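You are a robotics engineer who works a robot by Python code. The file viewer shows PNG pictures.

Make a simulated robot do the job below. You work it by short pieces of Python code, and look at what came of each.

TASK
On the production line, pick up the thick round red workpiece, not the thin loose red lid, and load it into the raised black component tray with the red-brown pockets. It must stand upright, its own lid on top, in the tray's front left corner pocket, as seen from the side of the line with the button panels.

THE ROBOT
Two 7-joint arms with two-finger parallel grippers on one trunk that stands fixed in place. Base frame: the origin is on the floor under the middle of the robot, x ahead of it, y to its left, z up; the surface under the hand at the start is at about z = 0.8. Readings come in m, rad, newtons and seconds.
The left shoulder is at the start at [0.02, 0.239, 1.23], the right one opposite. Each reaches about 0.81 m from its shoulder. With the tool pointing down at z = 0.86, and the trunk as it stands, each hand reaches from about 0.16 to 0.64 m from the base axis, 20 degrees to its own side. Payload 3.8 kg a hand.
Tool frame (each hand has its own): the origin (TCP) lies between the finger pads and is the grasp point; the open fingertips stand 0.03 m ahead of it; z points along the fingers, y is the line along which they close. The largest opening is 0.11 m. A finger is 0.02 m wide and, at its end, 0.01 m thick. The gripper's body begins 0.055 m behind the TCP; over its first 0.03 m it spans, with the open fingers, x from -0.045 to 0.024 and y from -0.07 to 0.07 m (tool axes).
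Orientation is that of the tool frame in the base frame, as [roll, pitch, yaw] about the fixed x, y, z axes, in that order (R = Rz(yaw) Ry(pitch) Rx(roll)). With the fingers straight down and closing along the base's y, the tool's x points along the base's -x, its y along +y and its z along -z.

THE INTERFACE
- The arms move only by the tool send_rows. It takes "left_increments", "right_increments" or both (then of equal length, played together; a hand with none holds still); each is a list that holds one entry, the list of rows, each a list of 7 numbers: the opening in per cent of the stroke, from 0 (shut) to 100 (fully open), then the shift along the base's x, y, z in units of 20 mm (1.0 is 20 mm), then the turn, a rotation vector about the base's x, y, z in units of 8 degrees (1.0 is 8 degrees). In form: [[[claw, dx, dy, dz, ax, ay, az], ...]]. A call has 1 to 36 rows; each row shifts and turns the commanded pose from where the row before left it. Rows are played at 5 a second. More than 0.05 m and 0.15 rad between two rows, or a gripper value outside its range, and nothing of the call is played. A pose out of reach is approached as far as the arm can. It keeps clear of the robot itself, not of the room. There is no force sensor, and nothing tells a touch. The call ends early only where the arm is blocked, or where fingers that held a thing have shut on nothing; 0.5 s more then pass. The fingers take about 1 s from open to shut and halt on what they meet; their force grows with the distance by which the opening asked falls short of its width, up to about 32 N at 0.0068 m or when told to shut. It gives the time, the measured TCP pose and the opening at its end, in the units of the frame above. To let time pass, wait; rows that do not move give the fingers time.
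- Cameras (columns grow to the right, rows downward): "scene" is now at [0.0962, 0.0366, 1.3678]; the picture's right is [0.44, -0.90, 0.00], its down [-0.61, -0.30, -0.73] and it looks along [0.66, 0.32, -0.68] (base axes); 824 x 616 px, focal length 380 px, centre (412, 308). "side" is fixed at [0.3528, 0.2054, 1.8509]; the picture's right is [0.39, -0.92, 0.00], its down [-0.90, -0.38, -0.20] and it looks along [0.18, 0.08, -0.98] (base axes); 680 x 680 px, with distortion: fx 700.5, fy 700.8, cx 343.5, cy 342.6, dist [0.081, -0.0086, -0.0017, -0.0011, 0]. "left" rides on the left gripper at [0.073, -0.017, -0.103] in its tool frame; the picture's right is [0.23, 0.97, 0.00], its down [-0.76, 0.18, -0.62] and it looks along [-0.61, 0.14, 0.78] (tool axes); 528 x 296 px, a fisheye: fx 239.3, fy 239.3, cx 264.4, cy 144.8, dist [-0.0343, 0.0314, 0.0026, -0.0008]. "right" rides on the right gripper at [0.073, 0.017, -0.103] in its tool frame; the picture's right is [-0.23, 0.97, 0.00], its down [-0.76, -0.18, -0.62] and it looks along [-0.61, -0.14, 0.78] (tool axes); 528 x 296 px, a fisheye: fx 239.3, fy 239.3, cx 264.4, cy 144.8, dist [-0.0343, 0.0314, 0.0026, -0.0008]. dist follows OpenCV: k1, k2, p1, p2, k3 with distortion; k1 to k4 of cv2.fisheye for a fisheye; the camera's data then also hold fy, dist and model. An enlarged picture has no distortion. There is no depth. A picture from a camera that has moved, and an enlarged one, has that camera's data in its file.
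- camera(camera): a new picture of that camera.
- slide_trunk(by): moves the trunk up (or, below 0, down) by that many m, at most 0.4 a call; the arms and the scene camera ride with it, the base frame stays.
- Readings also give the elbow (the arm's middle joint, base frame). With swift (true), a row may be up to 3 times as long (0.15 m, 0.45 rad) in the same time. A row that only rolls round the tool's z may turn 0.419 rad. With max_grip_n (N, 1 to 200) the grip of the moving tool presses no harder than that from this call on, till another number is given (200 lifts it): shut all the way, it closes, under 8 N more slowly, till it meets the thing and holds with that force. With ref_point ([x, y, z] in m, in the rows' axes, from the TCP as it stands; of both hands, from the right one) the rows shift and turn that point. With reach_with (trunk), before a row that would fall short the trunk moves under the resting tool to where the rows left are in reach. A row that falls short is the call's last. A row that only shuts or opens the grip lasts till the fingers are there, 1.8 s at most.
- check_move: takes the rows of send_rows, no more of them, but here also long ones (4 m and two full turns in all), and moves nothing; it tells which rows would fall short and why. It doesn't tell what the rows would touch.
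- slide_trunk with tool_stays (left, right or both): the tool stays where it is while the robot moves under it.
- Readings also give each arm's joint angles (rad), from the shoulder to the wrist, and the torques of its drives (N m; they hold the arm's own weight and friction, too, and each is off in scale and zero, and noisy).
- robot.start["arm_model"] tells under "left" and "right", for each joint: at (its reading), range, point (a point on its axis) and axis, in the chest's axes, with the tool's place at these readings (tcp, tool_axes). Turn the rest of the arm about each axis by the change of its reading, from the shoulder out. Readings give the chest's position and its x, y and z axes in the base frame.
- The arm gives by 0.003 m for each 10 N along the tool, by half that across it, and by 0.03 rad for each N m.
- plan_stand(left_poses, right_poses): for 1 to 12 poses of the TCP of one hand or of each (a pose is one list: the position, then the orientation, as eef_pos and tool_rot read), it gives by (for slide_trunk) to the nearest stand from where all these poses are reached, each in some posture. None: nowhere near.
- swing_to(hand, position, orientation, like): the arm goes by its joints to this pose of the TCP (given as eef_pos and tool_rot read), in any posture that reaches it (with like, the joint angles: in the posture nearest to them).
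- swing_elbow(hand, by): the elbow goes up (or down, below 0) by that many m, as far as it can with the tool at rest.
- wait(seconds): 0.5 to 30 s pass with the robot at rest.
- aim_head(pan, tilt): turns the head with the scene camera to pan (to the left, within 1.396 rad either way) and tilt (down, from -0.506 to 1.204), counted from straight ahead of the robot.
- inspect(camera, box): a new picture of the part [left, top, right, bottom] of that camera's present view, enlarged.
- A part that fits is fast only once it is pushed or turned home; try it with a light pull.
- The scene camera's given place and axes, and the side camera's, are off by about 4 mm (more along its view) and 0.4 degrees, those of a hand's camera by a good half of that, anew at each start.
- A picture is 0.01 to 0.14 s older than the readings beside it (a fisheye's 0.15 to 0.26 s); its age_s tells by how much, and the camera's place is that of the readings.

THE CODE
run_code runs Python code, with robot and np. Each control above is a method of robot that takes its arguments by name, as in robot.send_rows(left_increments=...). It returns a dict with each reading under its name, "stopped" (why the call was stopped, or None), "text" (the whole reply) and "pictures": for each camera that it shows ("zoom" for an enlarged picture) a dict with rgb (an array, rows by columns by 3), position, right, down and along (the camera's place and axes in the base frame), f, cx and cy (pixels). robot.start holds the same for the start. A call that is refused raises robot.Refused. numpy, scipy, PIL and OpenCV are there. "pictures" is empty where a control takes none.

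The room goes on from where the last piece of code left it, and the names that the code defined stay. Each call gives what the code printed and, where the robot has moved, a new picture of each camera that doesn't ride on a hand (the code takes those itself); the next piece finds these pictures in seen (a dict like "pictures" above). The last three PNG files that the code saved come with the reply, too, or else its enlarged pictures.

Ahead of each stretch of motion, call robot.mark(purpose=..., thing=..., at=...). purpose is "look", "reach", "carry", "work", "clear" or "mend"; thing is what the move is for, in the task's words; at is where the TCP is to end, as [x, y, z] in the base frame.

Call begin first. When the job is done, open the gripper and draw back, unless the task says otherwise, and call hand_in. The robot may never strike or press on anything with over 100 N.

Request:
begin()

```text
The code runs in /workdir/runs/start0.
t: 0.0
left_eef_pos: [0.3488, 0.4513, 1.1355]
left_tool_rot: [-3.14, 0.0, -3.141]
left_finger_gap: 0.1099
left_joint angles: [-0.162, 1.855, 0.255, 1.932, 1.864, -1.552, 0.419]
left_joint torques: [5.65, 12.85, 5.44, -1.34, 0.05, -0.05, 0.08]
left_elbow: [0.0677, 0.5425, 1.3215]
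right_eef_pos: [0.42, 0.0257, 1.1041]
right_tool_rot: [3.141, 0.0, 3.141]
right_finger_gap: 0.1099
right_joint angles: [1.543, 0.143, -1.337, 1.553, -1.604, 1.799, -1.738]
right_joint torques: [12.4, 1.31, 5.01, 1.82, -0.1, -0.01, -0.26]
right_elbow: [0.3422, -0.2567, 1.2276]
trunk travel left (down, up): [-0.327, 0.243]
chest position: [-0.001, -0.0003, 1.2308]
chest axes: [[1.0, 0.0, 0.0], [0.0, 1.0, 0.0], [0.0, 0.0, 1.0]]
head pan, tilt: [0.454, 0.752]
at 0 s; pictures: scene, side
```

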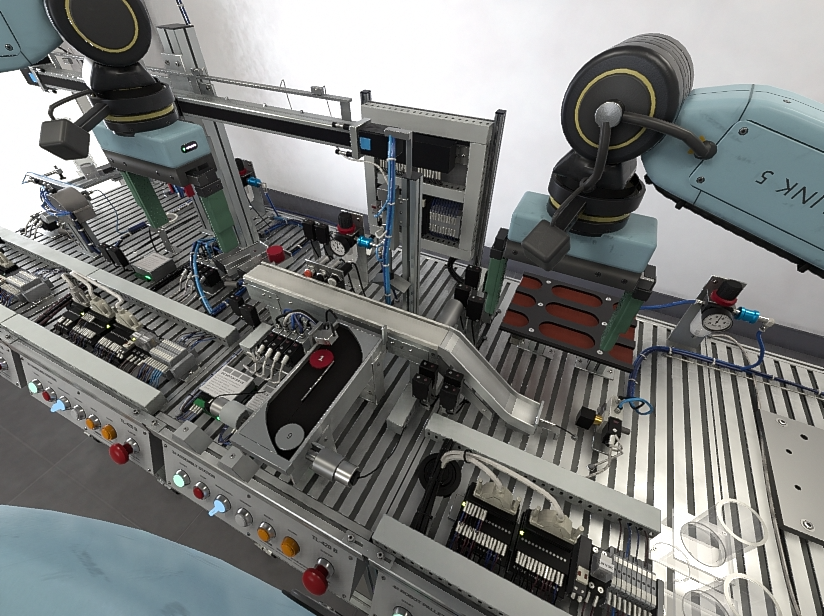

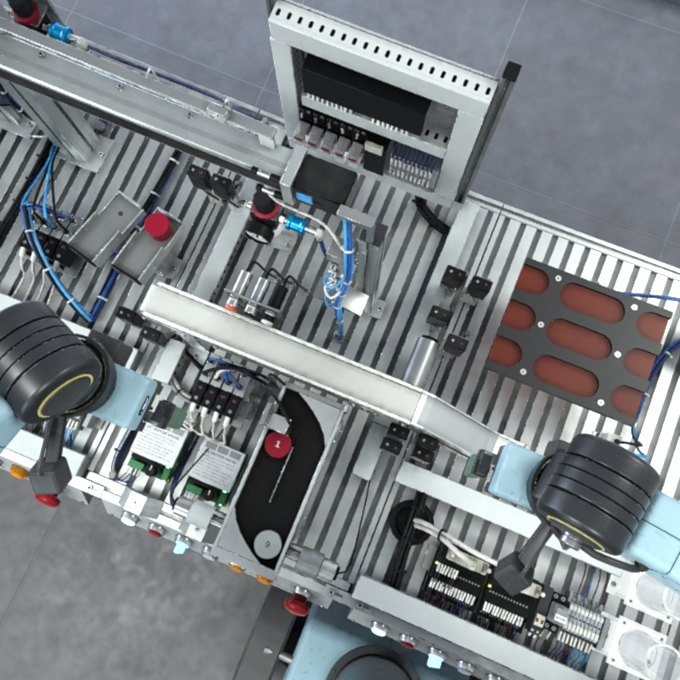

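```python
from PIL import Image
import json
print(robot.start.keys())
for k,v in robot.start['pictures'].items():
    print(k,{a:b for a,b in v.items() if a!='rgb'})
print(robot.start['arm_model'])
def save(p,name): Image.fromarray(p['rgb']).save(name)
z1=robot.inspect(camera='side',box=[90,160,220,290]); print(z1['text'])
z2=robot.inspect(camera='scene',box=[210,210,330,300])
z3=robot.inspect(camera='side',box=[470,235,680,445])
Z1,Z2,Z3=[z['pictures']['zoom'] for z in (z1,z2,z3)]
print({a:b for a,b in Z1.items() if a!='rgb'},Z1['rgb'].shape)
```

```text
dict_keys(['stopped', 'text', 't', 'left_eef_pos', 'left_tool_rot', 'left_finger_gap', 'left_joint angles', 'left_joint torques', 'left_elbow', 'right_eef_pos', 'right_tool_rot', 'right_finger_gap', 'right_joint angles', 'right_joint torques', 'right_elbow', 'trunk travel left (down, up)', 'chest position', 'chest axes', 'head pan, tilt', 'pictures', 'arm_model'])
scene {'position': array([0.0962, 0.0366, 1.3678]), 'right': array([ 0.4378, -0.8991,  0.    ]), 'down': array([-0.6144, -0.2992, -0.7301]), 'along': array([ 0.6564,  0.3196, -0.6834]), 'f': 380.2, 'cx': 412.0, 'cy': 308.0, 'age_s': 0.083}
right {'position': array([0.3472, 0.0418, 1.2059]), 'right': array([ 0.2277,  0.9738, -0.0016]), 'down': array([ 0.7617, -0.1772,  0.6233]), 'along': array([ 0.6066, -0.1431, -0.782 ]), 'f': 239.3, 'cx': 264.4, 'cy': 144.8, 'fy': 239.3, 'dist': array([-0.0343,  0.0314,  0.0026, -0.0008]), 'model': 'fisheye', 'age_s': 0.219}
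left {'position': array([0.2753, 0.4336, 1.2381]), 'right': array([-0.2281,  0.9737,  0.001 ]), 'down': array([0.7608, 0.1777, 0.6243]), 'along': array([ 0.6076,  0.1431, -0.7812]), 'f': 239.3, 'cx': 264.4, 'cy': 144.8, 'fy': 239.3, 'dist': array([-0.0343,  0.0314,  0.0026, -0.0008]), 'model': 'fisheye', 'age_s': 0.163}
side {'position': array([0.3528, 0.2054, 1.8509]), 'right': array([ 0.3853, -0.9228,  0.    ]), 'down': array([-0.9047, -0.3778, -0.197 ]), 'along': array([ 0.1818,  0.0759, -0.9804]), 'f': 700.5, 'cx': 343.5, 'cy': 342.6, 'fy': 700.8, 'dist': array([ 0.081 , -0.0086, -0.0017, -0.0011,  0.    ]), 'model': 'radial', 'age_s': 0.065}
{'left': {'at': [-0.16179, 1.85616, 0.25569, 1.93173, 1.86419, -1.5509, 0.41853], 'range': [[-1.15192, 2.96706], [-0.40143, 2.56563], [-2.56563, 2.56563], [0.03491, 2.51327], [-2.86234, 2.86234], [-2.00713, 2.00713], [-3.00197, 3.00197]], 'point': [[0.02, 0.1698, 0.0], [0.02, 0.2388, 0.0], [0.0244, 0.3316, 0.0269], [0.064, 0.5461, 0.092], [0.1627, 0.5333, 0.0987], [0.3476, 0.4512, 0.0947], [0.3476, 0.4512, 0.0397]], 'axis': [[0.0, -1.0, 0.0], [0.9869, 0.0, -0.1611], [-0.0453, -0.9596, -0.2778], [0.1001, 0.2723, -0.957], [-0.9139, 0.4055, 0.0198], [-0.4056, -0.914, -0.0003], [-0.0002, -0.0002, 1.0]], 'slides': [False, False, False, False, False, False, False], 'tcp': [0.3477, 0.4512, -0.0953], 'tool_axes': [[-1.0, -0.0008, -0.0002], [-0.0008, 1.0, 0.0002], [0.0002, 0.0002, -1.0]]}, 'right': {'at': [1.54305, 0.14382, -1.33727, 1.55334, -1.60308, 1.79978, -1.73922], 'range': [[-1.15192, 2.96706], [-0.40143, 2.56563], [-2.56563, 2.56563], [0.03491, 2.51327], [-2.86234, 2.86234], [-2.00713, 2.00713], [-3.00197, 3.00197]], 'point': [[0.02, -0.1698, 0.0], [0.02, -0.2388, 0.0], [0.1157, -0.2527, -0.0027], [0.3433, -0.2566, -0.0021], [0.388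, -0.1699, 0.0185], [0.421, 0.0245, 0.0644], [0.421, 0.0244, 0.0094]], 'axis': [[0.0, -1.0, 0.0], [-0.0278, 0.0, -0.9996], [0.9893, -0.1434, -0.0275], [-0.0061, -0.229, 0.9734], [0.1631, 0.9602, 0.2269], [-0.9859, 0.1675, -0.0001], [0.0, -0.0001, -1.0]], 'slides': [False, False, False, False, False, False, False], 'tcp': [0.421, 0.0244, -0.1256], 'tool_axes': [[-1.0, -0.0001, 0.0], [-0.0001, 1.0, -0.0001], [0.0, -0.0001, -1.0]]}}
5.27 times; it has an f, cx and cy of its own
{'position': array([0.3528, 0.2054, 1.8509]), 'right': array([ 0.3853, -0.9228,  0.    ]), 'down': array([-0.9047, -0.3778, -0.197 ]), 'along': array([ 0.1818,  0.0759, -0.9804]), 'f': 3695.1, 'cx': 1323.2, 'cy': 953.4, 'age_s': 0.065} (680, 680, 3)
at 0 s; pictures: 002_zoom.png, 003_zoom.png, 004_zoom.png
```

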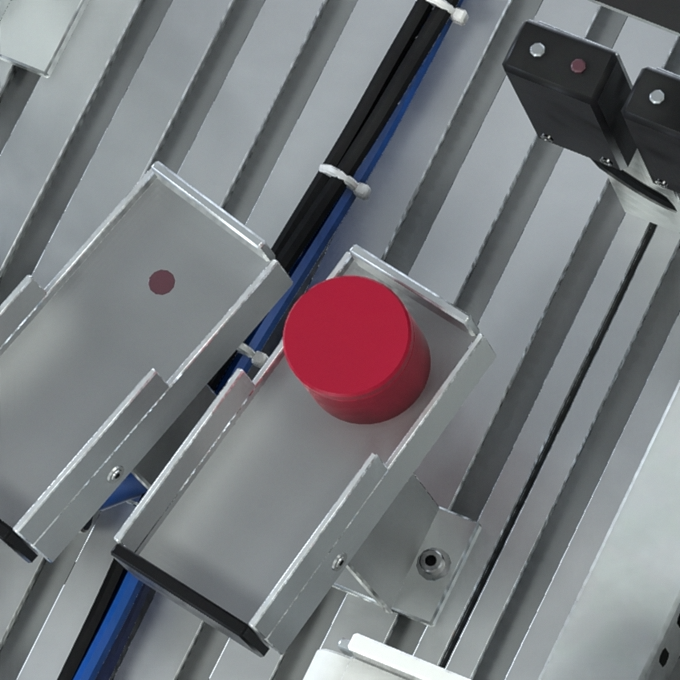

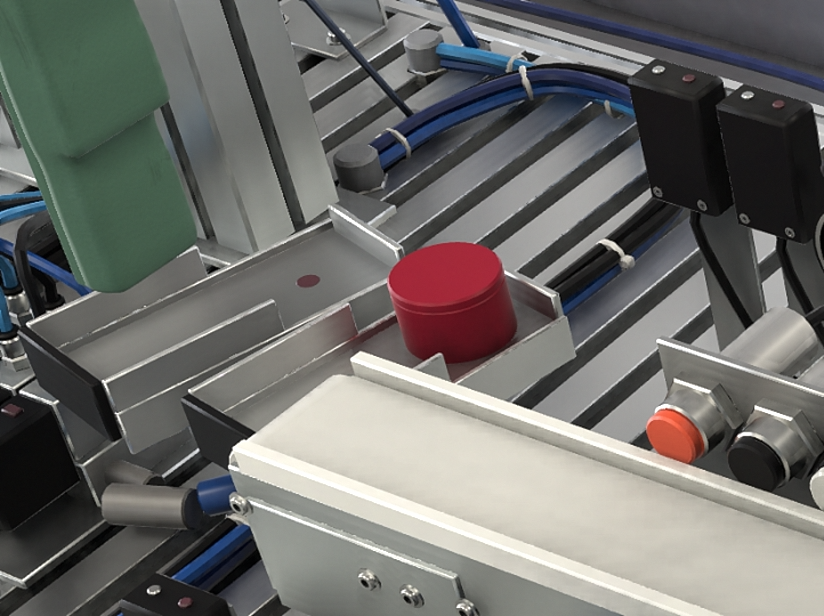

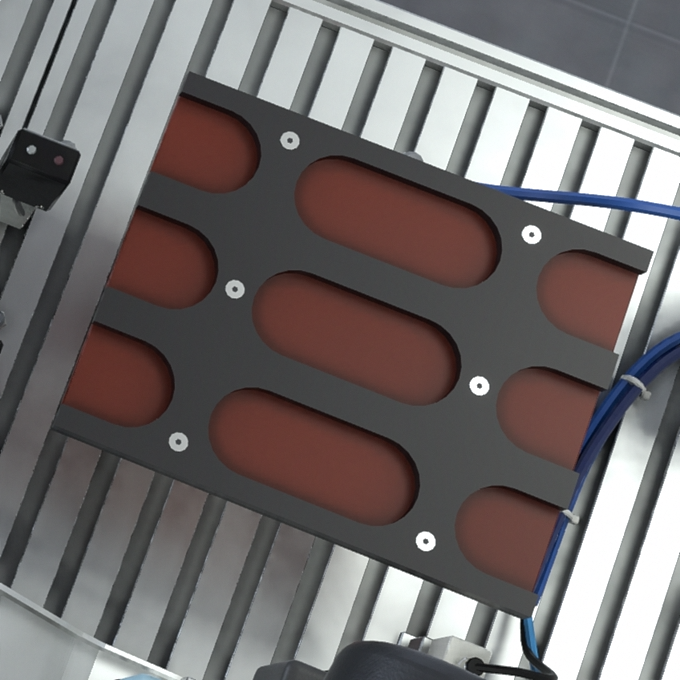

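```python
import cv2
def zoom(cam,box): return robot.inspect(camera=cam,box=box)['pictures']['zoom']
Z4=zoom('scene',[480,260,660,395])
R0=robot.camera(camera='right')['pictures']['right']
L0=robot.camera(camera='left')['pictures']['left']
save(Z4,'a.png')
Image.fromarray(R0['rgb']).resize((1584,888),Image.LANCZOS).save('b.png')
Image.fromarray(L0['rgb']).resize((1584,888),Image.LANCZOS).save('c.png')
```

```text
at 0 s; pictures: a.png, b.png, c.png
```

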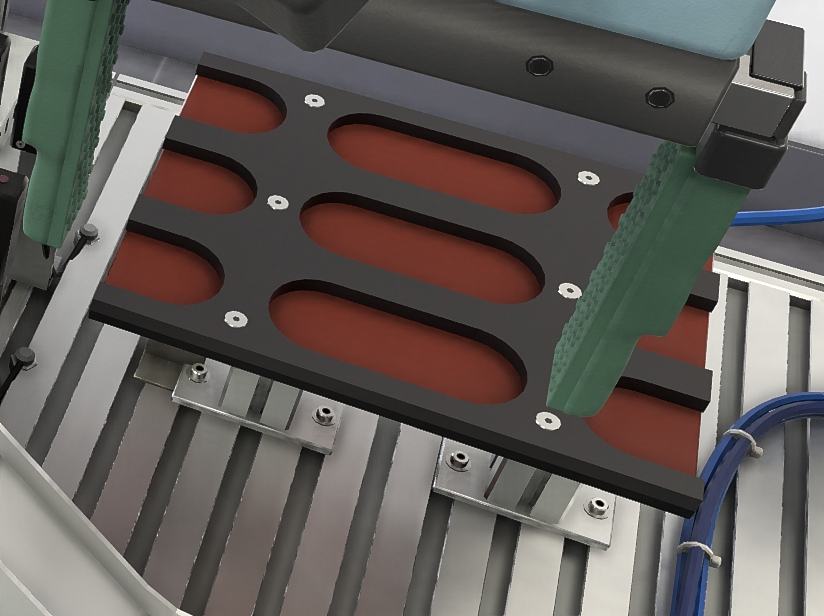

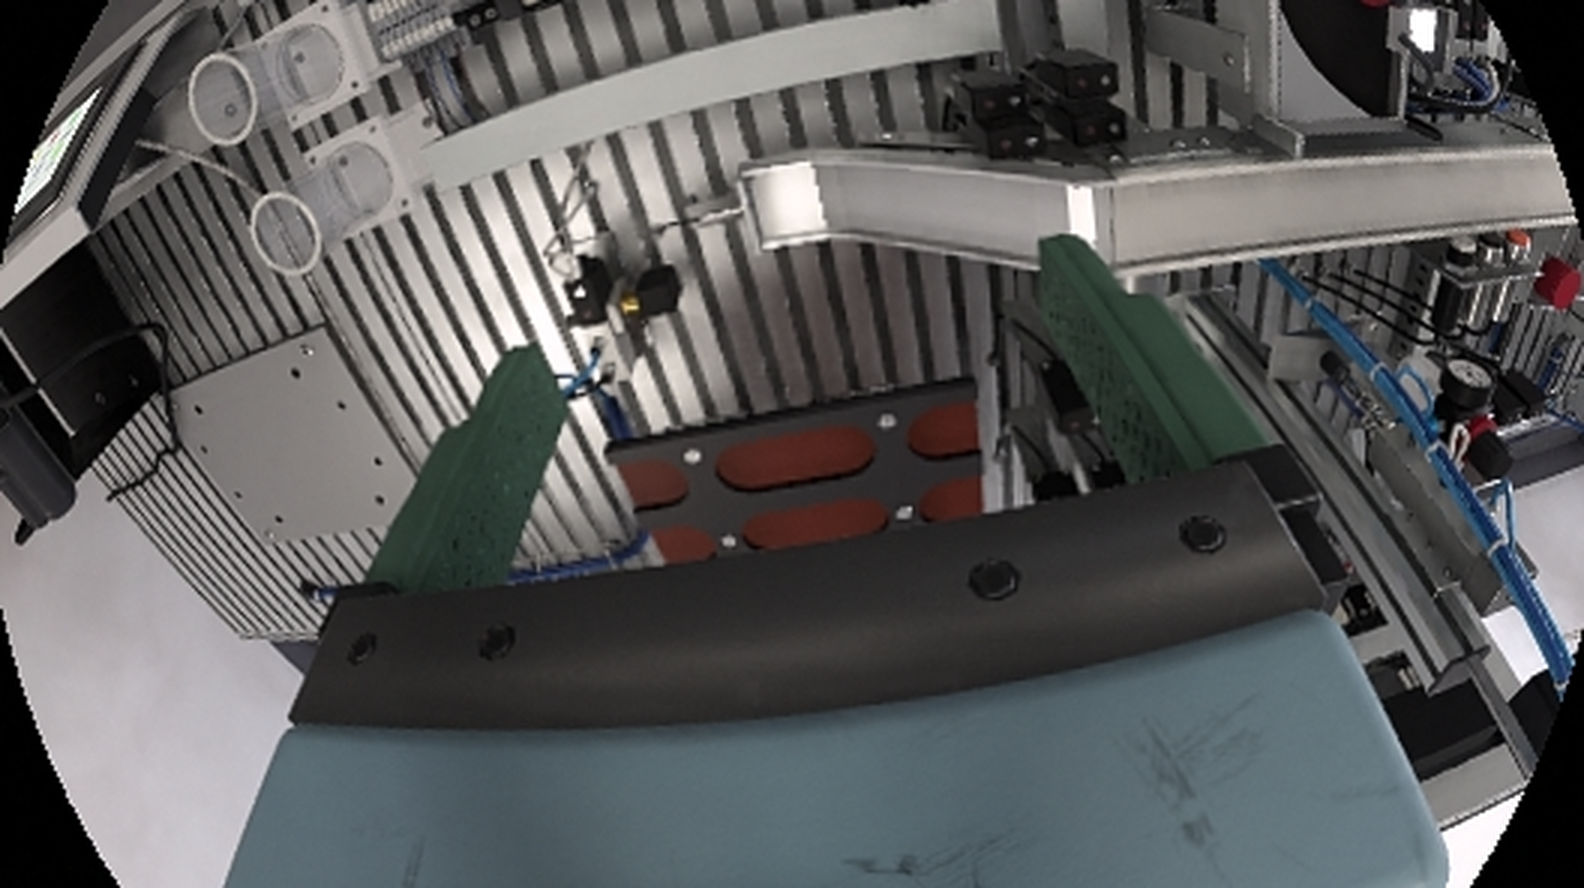

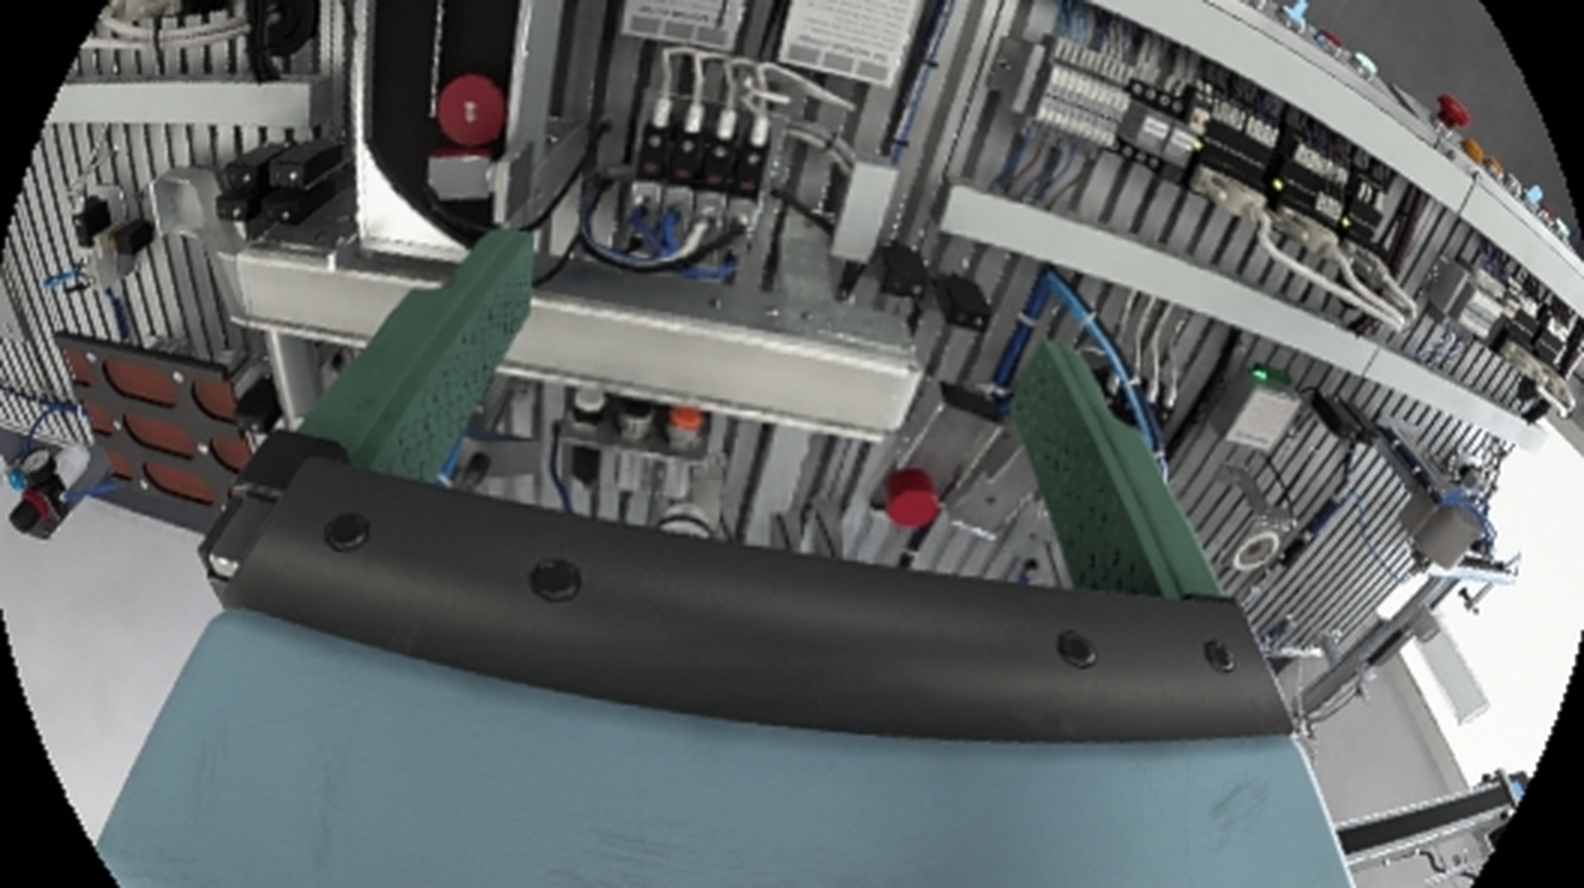

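```python
np.set_printoptions(precision=4,suppress=True)
def Rm(p): return np.stack([p['right'],p['down'],p['along']],1)
def ray(p,u,v):
    K=np.array([[p['f'],0,p['cx']],[0,p.get('fy',p['f']),p['cy']],[0,0,1.]])
    pt=np.array([[[u,v]]],float)
    m=p.get('model')
    if m=='fisheye': x,y=cv2.fisheye.undistortPoints(pt,K,np.array(p['dist'],float))[0,0]
    elif m=='radial': x,y=cv2.undistortPoints(pt,K,np.array(p['dist'],float))[0,0]
    else: x,y=(u-p['cx'])/p['f'],(v-p['cy'])/p['f']
    d=Rm(p)@np.array([x,y,1.]); return np.array(p['position'],float),d/np.linalg.norm(d)
def proj(p,X):
    X=np.atleast_2d(np.array(X,float)); c=(X-p['position'])@Rm(p)
    K=np.array([[p['f'],0,p['cx']],[0,p.get('fy',p['f']),p['cy']],[0,0,1.]])
    m=p.get('model')
    if m=='fisheye': return cv2.fisheye.projectPoints(c[None],np.zeros(3),np.zeros(3),K,np.array(p['dist'],float))[0].reshape(-1,2)
    if m=='radial': return cv2.projectPoints(c,np.zeros(3),np.zeros(3),K,np.array(p['dist'],float))[0].reshape(-1,2)
    return c[:,:2]/c[:,2:]*p['f']+[p['cx'],p['cy']]
def tri(*obs):
    A=np.zeros((3,3));b=np.zeros(3);rs=[ray(*o) for o in obs]
    for o,d in rs:
        M=np.eye(3)-np.outer(d,d);A+=M;b+=M@o
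    X=np.linalg.solve(A,b)
    return X,np.array([np.linalg.norm(np.cross(X-o,d)) for o,d in rs])
def onz(p,u,v,z):
    o,d=ray(p,u,v); return o+d*(z-o[2])/d[2]
S0=robot.start['pictures']['scene'];D0=robot.start['pictures']['side']
print('wp top',tri((Z1,348,336),(Z2,445,273)))
print('wp top',tri((Z1,348,336),(Z2,445,273),(L0,912/3,503/3)))
print('wp top',tri((Z1,348,336),(L0,912/3,503/3)))
scr=[((290,140),(315,101)),((235,289),(278,203)),((178,441),(236,319)),((531,234),(588,178)),((479,385),(569,291)),((426,541),(548,421))]
for a,b in scr: print('screw',tri((Z3,*a),(Z4,*b)))
print(tri((Z3,178,441),(Z4,236,319),(R0,887/3,421/3)))
print(tri((Z3,426,541),(Z4,548,421),(R0,692/3,457/3)))
print('dot',tri((Z1,162,282),(Z2,308,281)))
print('slide corners',tri((Z1,116,545),(Z2,186,396)),tri((Z1,475,324),(Z2,558,294)),tri((Z1,375,455),(Z2,441,354)),tri((Z1,240,371),(Z2,348,304)),tri((Z1,156,163),(Z2,334,206)))
Z5=zoom('side',[0,0,400,400]); Z6=zoom('scene',[140,30,520,320]); Z7=zoom('side',[270,150,540,420])
```

```text
wp top (array([0.5803, 0.5919, 0.9037]), array([0.0055, 0.0055]))
wp top (array([0.5787, 0.5892, 0.9031]), array([0.0055, 0.0067, 0.0051]))
wp top (array([0.5877, 0.5923, 0.8885]), array([0.0016, 0.0016]))
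screw (array([0.7269, 0.0433, 0.903 ]), array([0.0059, 0.0059]))
screw (array([0.6552, 0.0434, 0.9035]), array([0.0061, 0.0061]))
screw (array([0.5839, 0.0437, 0.9041]), array([0.006, 0.006]))
screw (array([ 0.7286, -0.0663,  0.9005]), array([0.0059, 0.0059]))
screw (array([ 0.6573, -0.0663,  0.9004]), array([0.0061, 0.0061]))
screw (array([ 0.5854, -0.0664,  0.901 ]), array([0.0062, 0.0062]))
(array([0.5845, 0.0415, 0.9029]), array([0.0041, 0.0081, 0.0042]))
(array([ 0.5843, -0.0679,  0.9032]), array([0.0043, 0.0082, 0.004 ]))
dot (array([0.5799, 0.6552, 0.8818]), array([0.0055, 0.0055]))
slide corners (array([0.5039, 0.6268, 0.8964]), array([0.0057, 0.0057])) (array([0.5998, 0.5665, 0.8914]), array([0.0058, 0.0058])) (array([0.5543, 0.5737, 0.8955]), array([0.0055, 0.0055])) (array([0.562 , 0.6177, 0.8956]), array([0.0052, 0.0052])) (array([0.609 , 0.6684, 0.8896]), array([0.0052, 0.0052]))
at 0 s; pictures: 008_zoom.png, 009_zoom.png, 010_zoom.png
```

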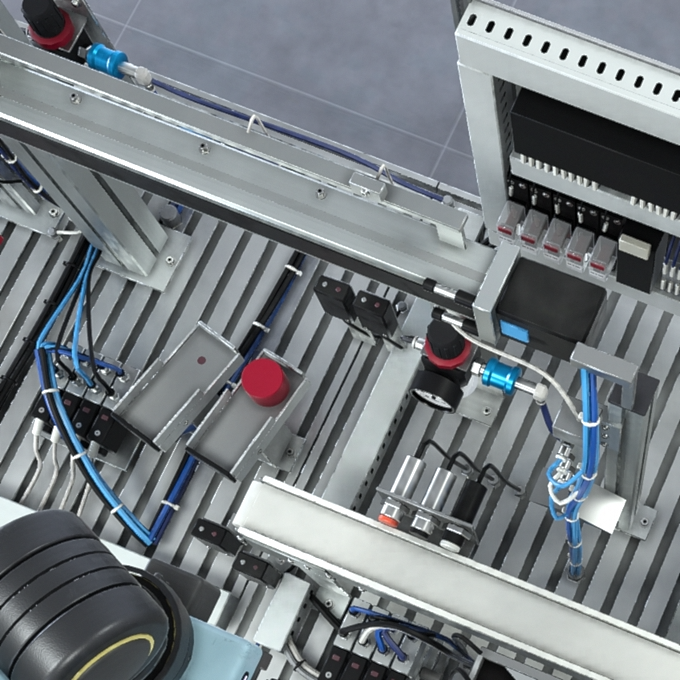

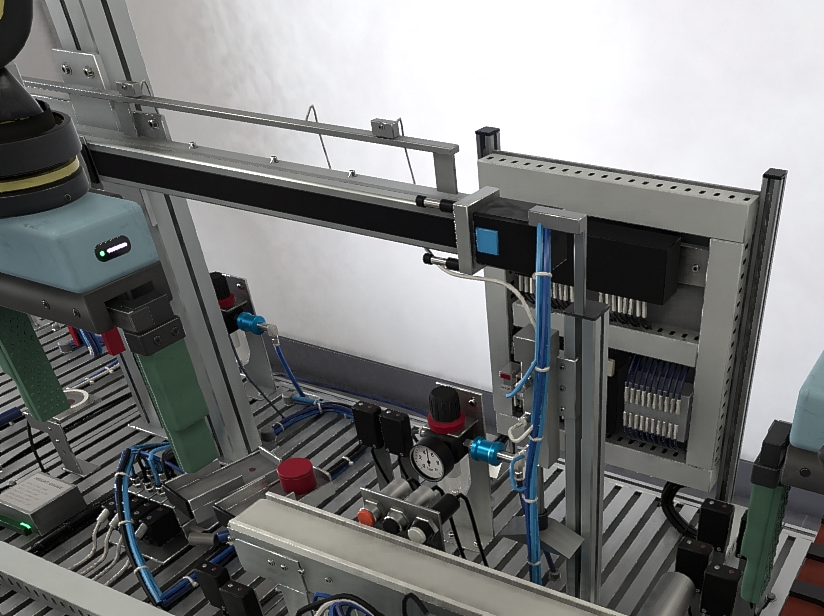

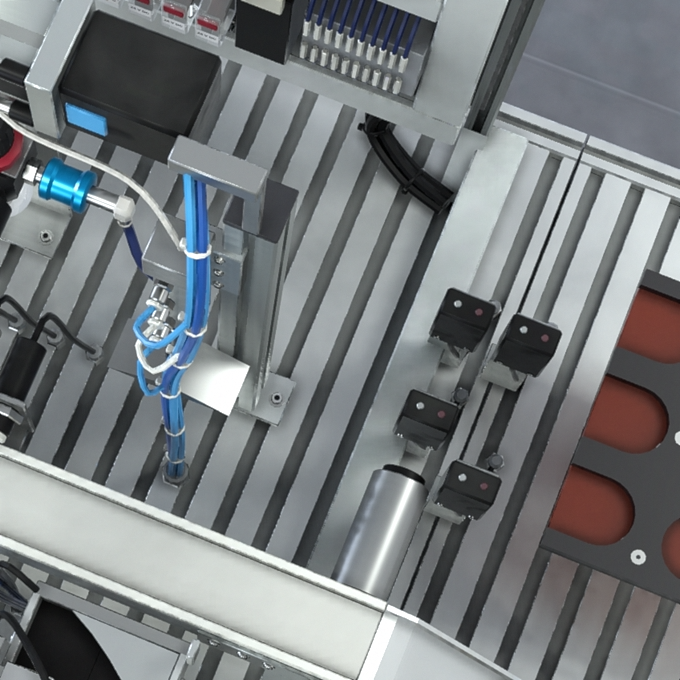

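```python
print('blue label',tri((Z5,515,331),(Z6,487,241)))
print('post bracket left',tri((Z5,573,357),(Z6,529,211)))
print('post bracket right',tri((Z5,633,381),(Z6,581,219)))
print('sensor top',tri((Z5,429,285),(Z6,420,201)))
print('sensor bot',tri((Z5,438,314),(Z6,427,259)))
print('beam screws',tri((Z5,320,193),(Z6,352,173)),tri((Z5,204,149),(Z6,274,159)),tri((Z5,75,98),(Z6,192,145)))
print('upper sensor',tri((Z5,368,183),(Z6,384,124)))
print('hose tie',tri((Z5,589,423),(Z6,542,274)))
print('black sensor',tri((Z1,537,49),(Z2,659,69)),tri((Z1,657,97),(Z2,747,95)))
print('regulator top',tri((Z5,441,328),(Z6,443,390)))
print('conv corner',tri((Z1,355,637),(Z2,359,353)))
import inspect as _i
for hand in ('left','right'):
  for yaw in (np.pi,np.pi-0.5,np.pi+0.5):
    for P in ([0.582,0.592,0.91],[0.6,0.078,0.93],[0.45,0.3,1.05]):
        try:
            r=robot.plan_stand(**{hand+'_poses':[P+[np.pi,0,yaw]]}); print(hand,round(yaw,2),P,r['text'])
        except Exception as e: print(e)
```

```text
blue label (array([0.6081, 0.3612, 1.1523]), array([0.0043, 0.0043]))
post bracket left (array([0.5949, 0.3172, 1.1832]), array([0.0045, 0.0045]))
post bracket right (array([0.5949, 0.2788, 1.1836]), array([0.004, 0.004]))
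sensor top (array([0.6077, 0.4161, 1.1723]), array([0.0042, 0.0042]))
sensor bot (array([0.6074, 0.4159, 1.1305]), array([0.0047, 0.0047]))
beam screws (array([0.637 , 0.5012, 1.1731]), array([0.0036, 0.0036])) (array([0.6357, 0.5788, 1.1743]), array([0.0035, 0.0035])) (array([0.6356, 0.6679, 1.1746]), array([0.0039, 0.0039]))
upper sensor (array([0.6371, 0.462 , 1.2114]), array([0.0039, 0.0039]))
hose tie (array([0.5711, 0.2964, 1.1529]), array([0.004, 0.004]))
black sensor (array([0.6643, 0.5665, 0.9379]), array([0.005, 0.005])) (array([0.6642, 0.5318, 0.9375]), array([0.0053, 0.0053]))
regulator top (array([0.6483, 0.449 , 0.9903]), array([0.0043, 0.0043]))
conv corner (array([0.4981, 0.5387, 0.944 ]), array([0.0053, 0.0053]))
left 3.14 [0.582, 0.592, 0.91] by: None
left 3.14 [0.6, 0.078, 0.93] by: None
left 3.14 [0.45, 0.3, 1.05] by: 0.0
left 2.64 [0.582, 0.592, 0.91] by: None
left 2.64 [0.6, 0.078, 0.93] by: None
left 2.64 [0.45, 0.3, 1.05] by: 0.0
left 3.64 [0.582, 0.592, 0.91] by: None
left 3.64 [0.6, 0.078, 0.93] by: None
left 3.64 [0.45, 0.3, 1.05] by: 0.0
right 3.14 [0.582, 0.592, 0.91] by: None
right 3.14 [0.6, 0.078, 0.93] by: None
right 3.14 [0.45, 0.3, 1.05] by: None
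right 2.64 [0.582, 0.592, 0.91] by: None
right 2.64 [0.6, 0.078, 0.93] by: None
right 2.64 [0.45, 0.3, 1.05] by: None
right 3.64 [0.582, 0.592, 0.91] by: None
right 3.64 [0.6, 0.078, 0.93] by: None
right 3.64 [0.45, 0.3, 1.05] by: None
at 0 s; pictures: scene, side
```

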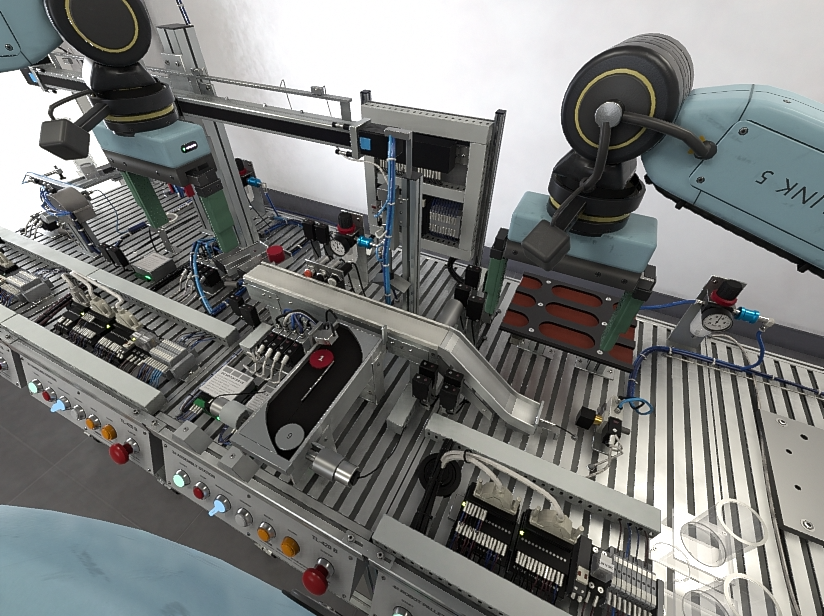

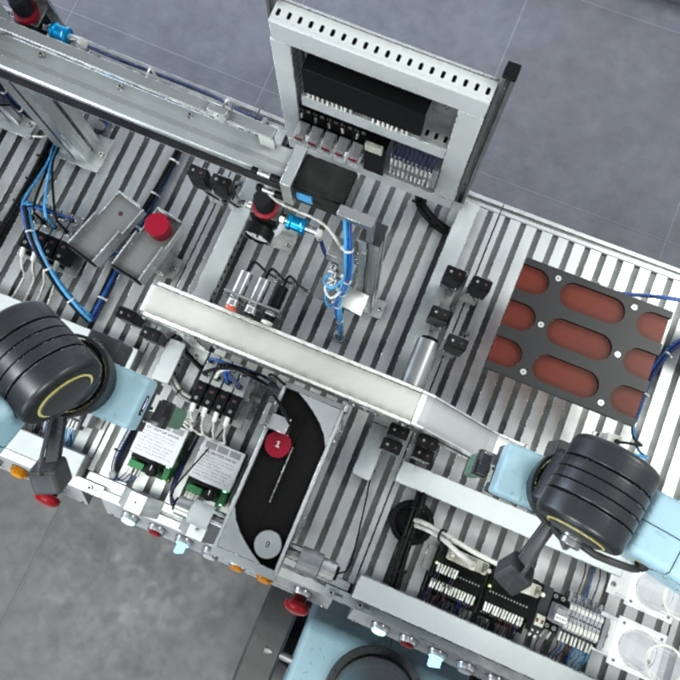

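```python
ZL1=zoom('left',[270,120,370,190]); ZL2=zoom('left',[5,100,105,180]); ZR1=zoom('right',[190,110,350,200])
print(ZL1['rgb'].shape,ZL1['f'])
def up(p,name,s=2): 
    im=Image.fromarray(p['rgb']); im.resize((im.width*s,im.height*s),Image.LANCZOS).save(name)
up(ZL1,'a.png',3);up(ZL2,'b.png',3);up(ZR1,'c.png',3)
```

```text
(528, 528, 3) 1149.7
at 0 s; pictures: a.png, b.png, c.png
```

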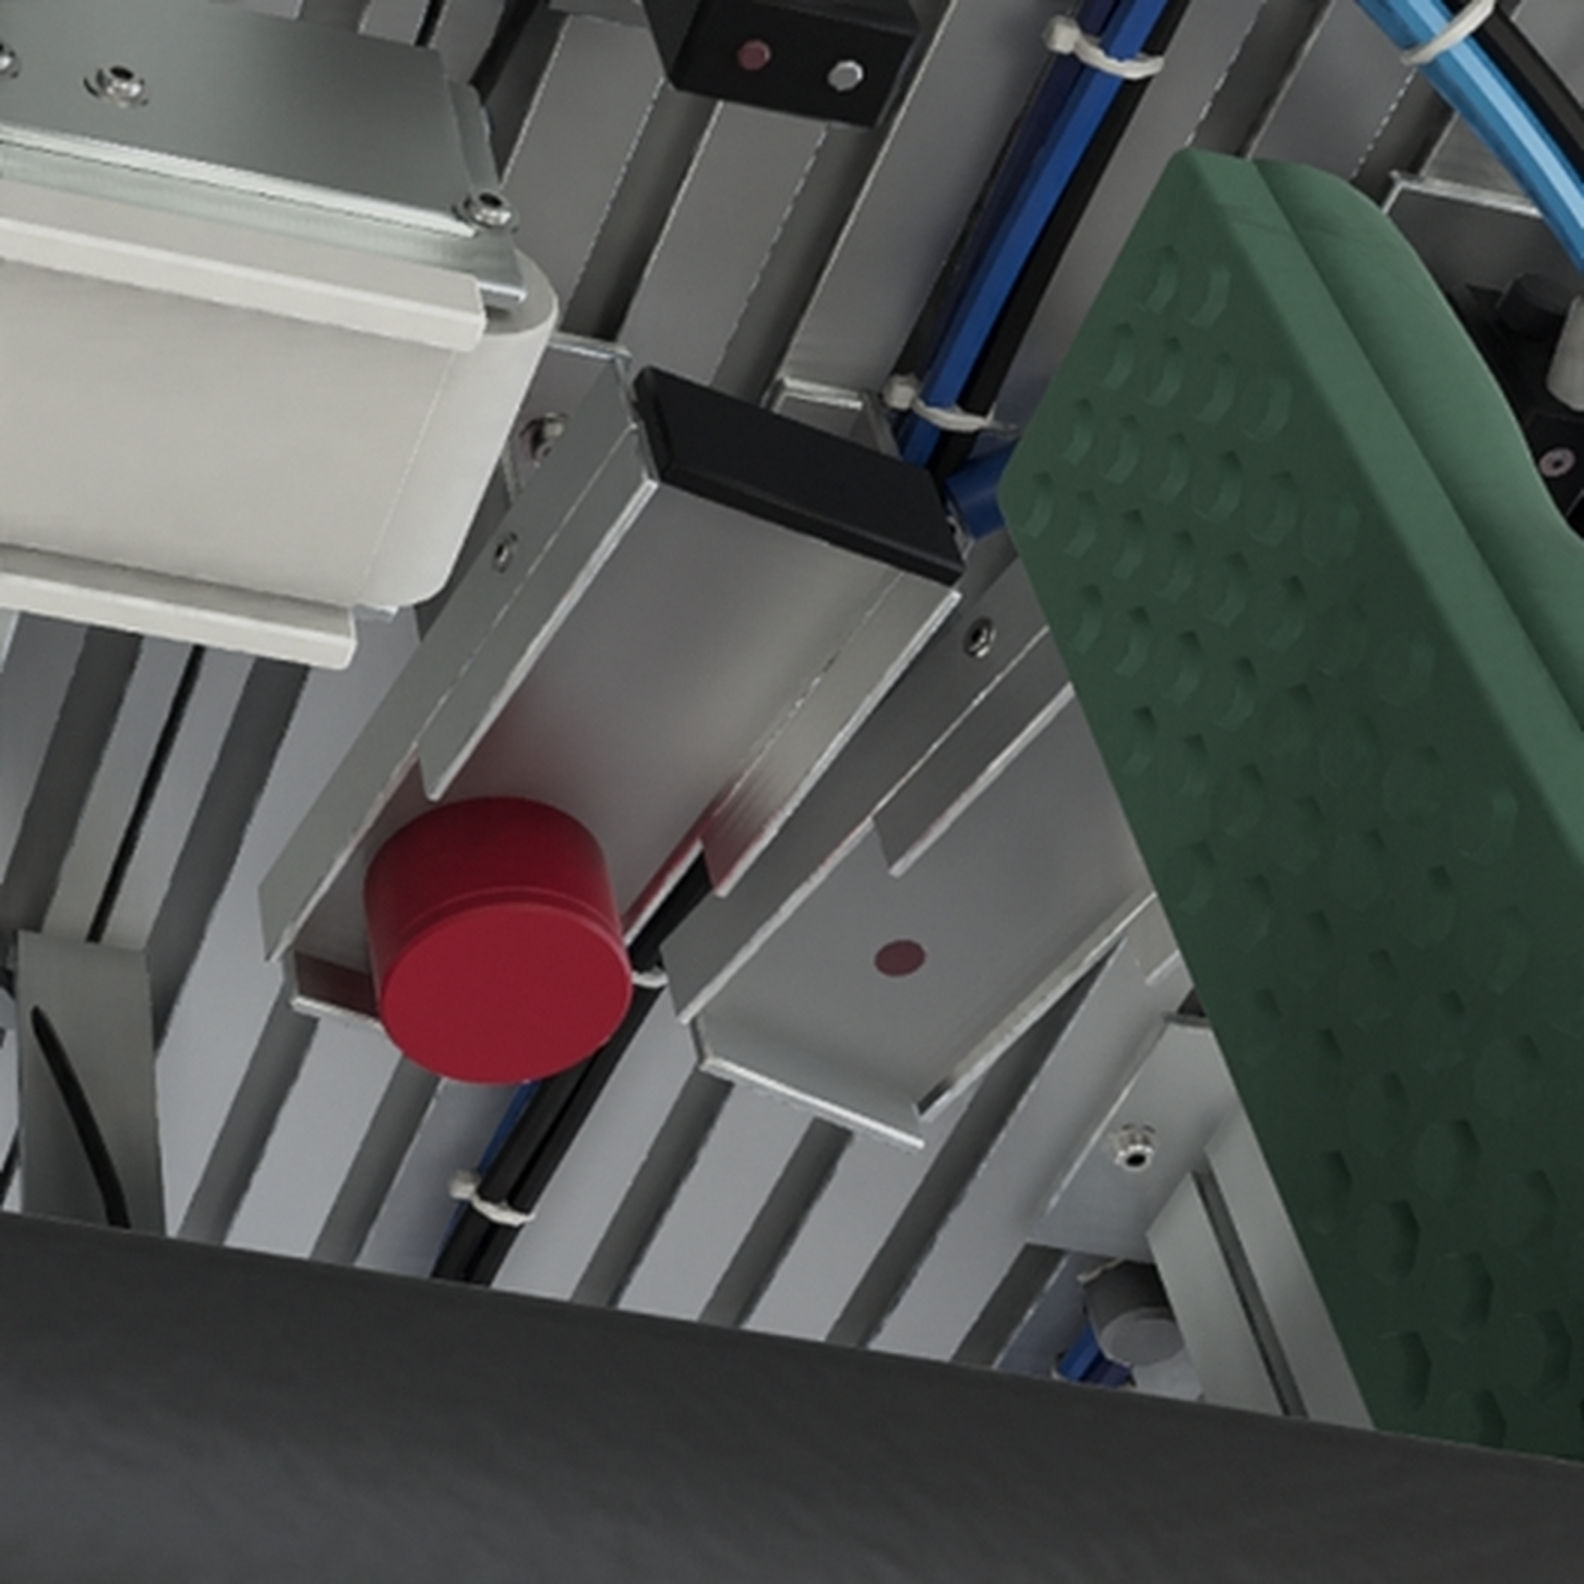

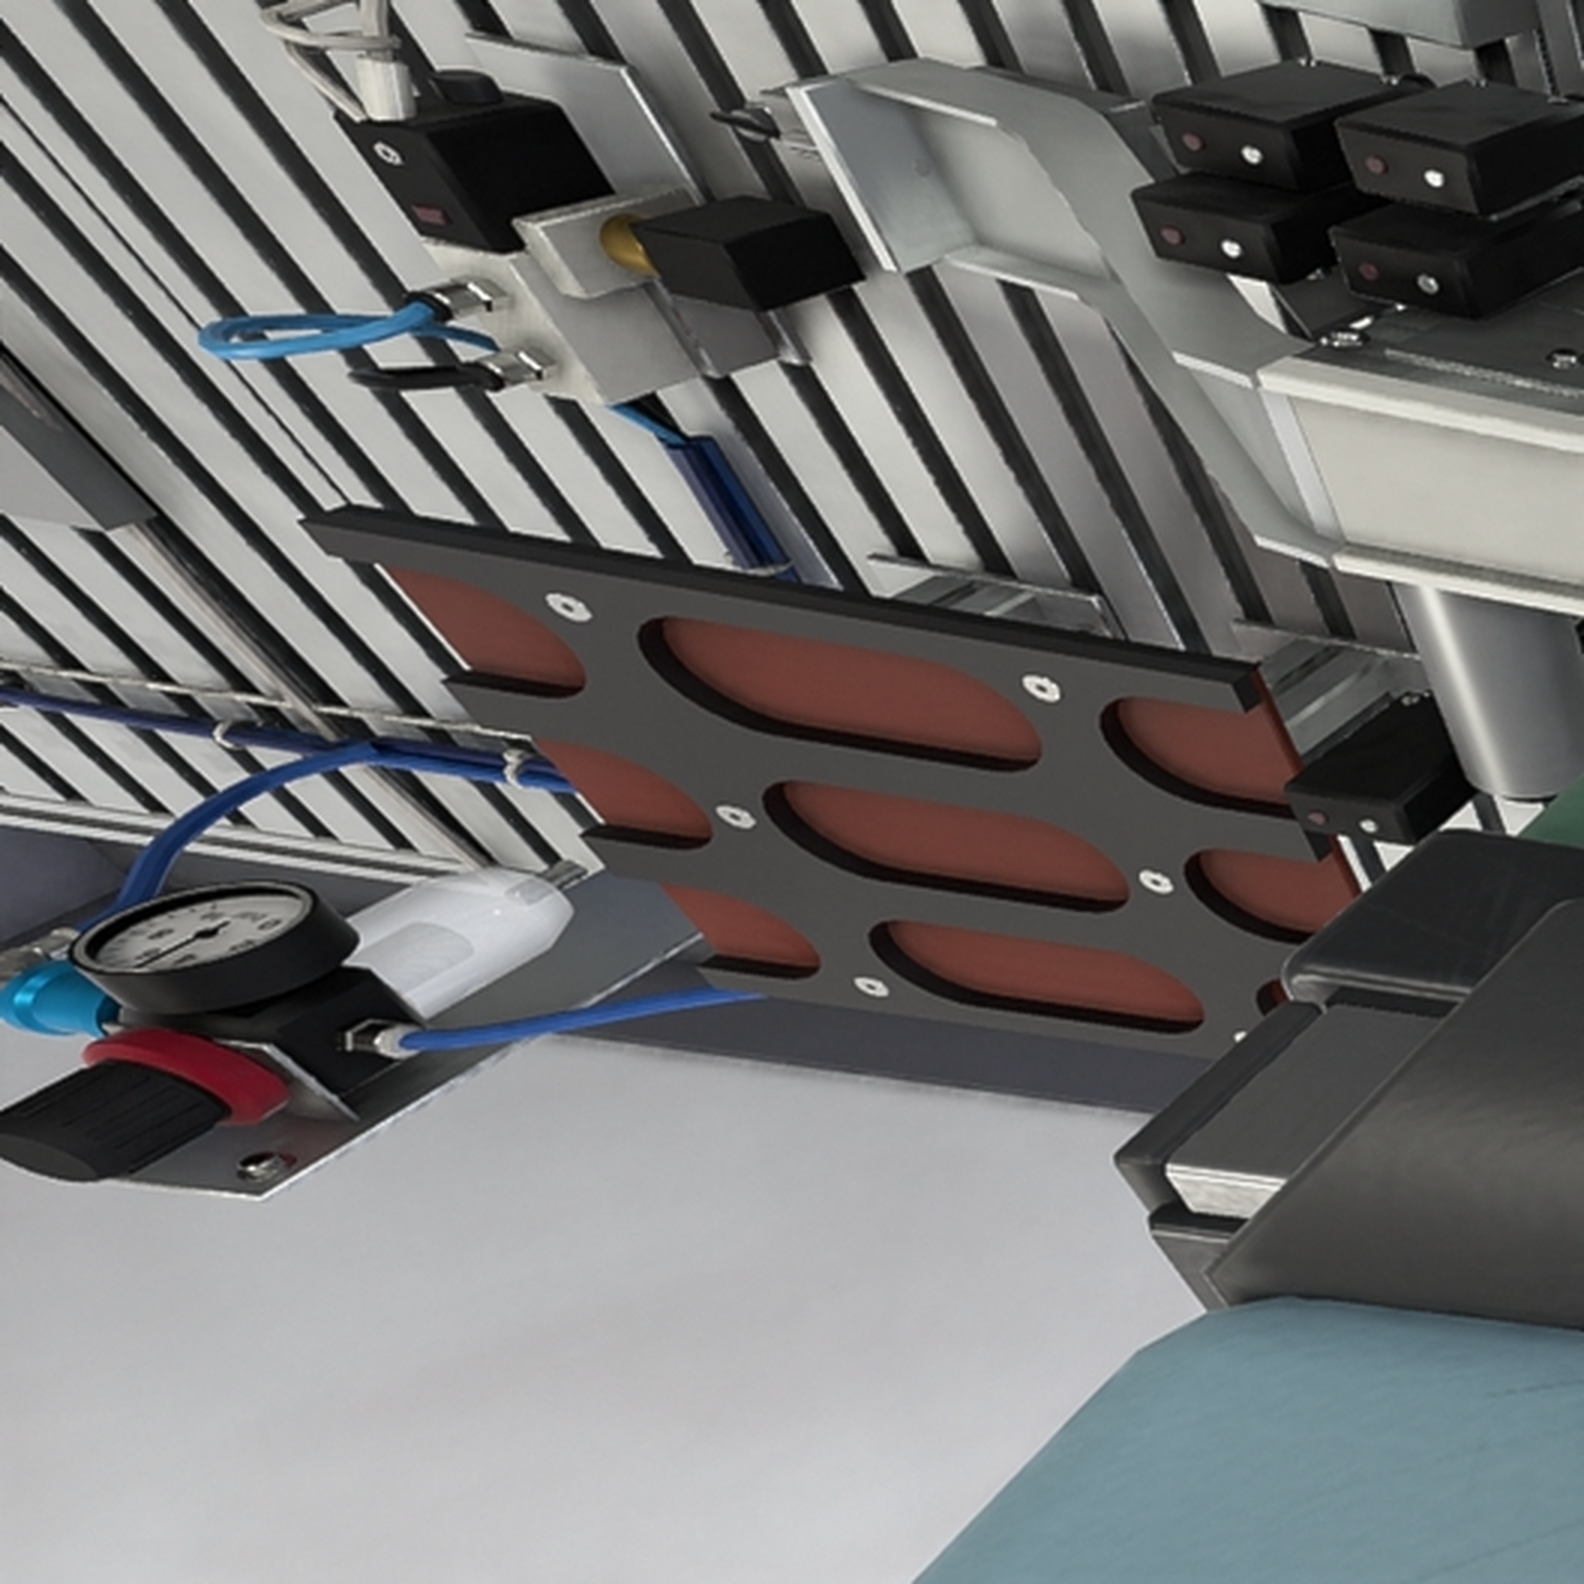

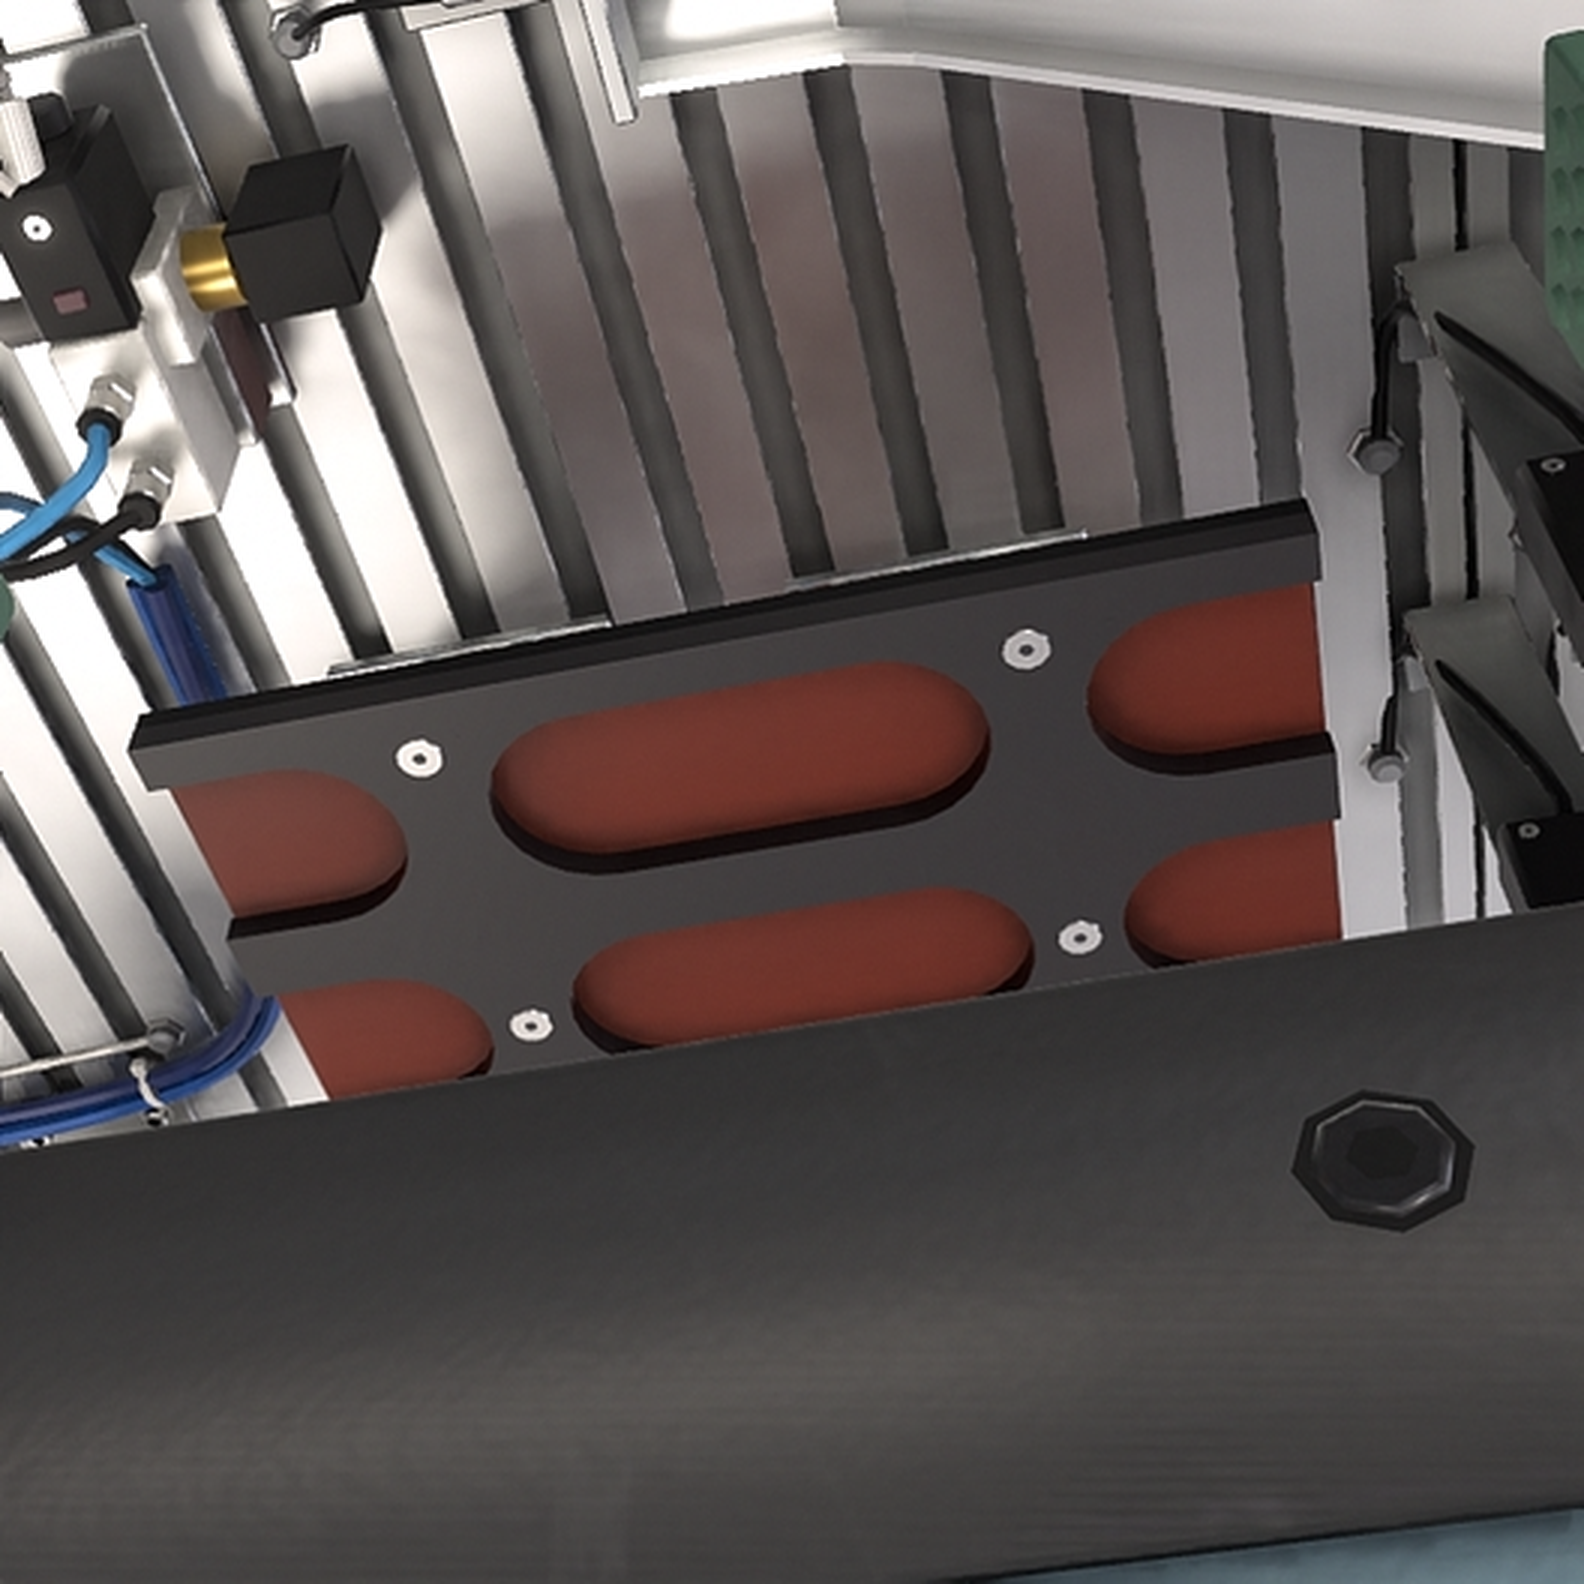

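```python
Z8=zoom('side',[350,385,470,505]); Z9=zoom('scene',[370,335,510,440]); ZR2=zoom('right',[300,0,390,80])
Z10=zoom('side',[85,265,205,385]); Z11=zoom('scene',[180,255,320,360]); ZR3=zoom('right',[450,55,528,135])
def mosaic(ps,name):
    H=max(p['rgb'].shape[0] for p in ps); W=sum(p['rgb'].shape[1] for p in ps)
    im=np.zeros((H,W,3),np.uint8);x=0
    for p in ps:
        h,w=p['rgb'].shape[:2]; im[:h,x:x+w]=p['rgb']; print(x,w,h); x+=w
    Image.fromarray(im).save(name)
mosaic([Z8,Z9],'a.png');mosaic([Z10,Z11],'b.png');mosaic([ZR2,ZR3],'c.png')
for p in (ZL1,ZR1,Z9): print({a:b for a,b in p.items() if a!='rgb'})
```

```text
0 680 680
680 824 616
0 680 680
680 824 616
0 528 528
528 528 528
{'position': array([0.2753, 0.4336, 1.2381]), 'right': array([-0.2281,  0.9737,  0.001 ]), 'down': array([0.7608, 0.1777, 0.6243]), 'along': array([ 0.6076,  0.1431, -0.7812]), 'f': 1149.7, 'cx': -27.0, 'cy': 209.6, 'age_s': 0.163}
{'position': array([0.3472, 0.0418, 1.2059]), 'right': array([ 0.2277,  0.9738, -0.0016]), 'down': array([ 0.7617, -0.1772,  0.6233]), 'along': array([ 0.6066, -0.1431, -0.782 ]), 'f': 740.9, 'cx': 243.8, 'cy': 229.3, 'age_s': 0.219}
{'position': array([0.0962, 0.0366, 1.3678]), 'right': array([ 0.4378, -0.8991,  0.    ]), 'down': array([-0.6144, -0.2992, -0.7301]), 'along': array([ 0.6564,  0.3196, -0.6834]), 'f': 2230.5, 'cx': 247.7, 'cy': -158.4, 'age_s': 0.083}
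at 0 s; pictures: a.png, b.png, c.png
```

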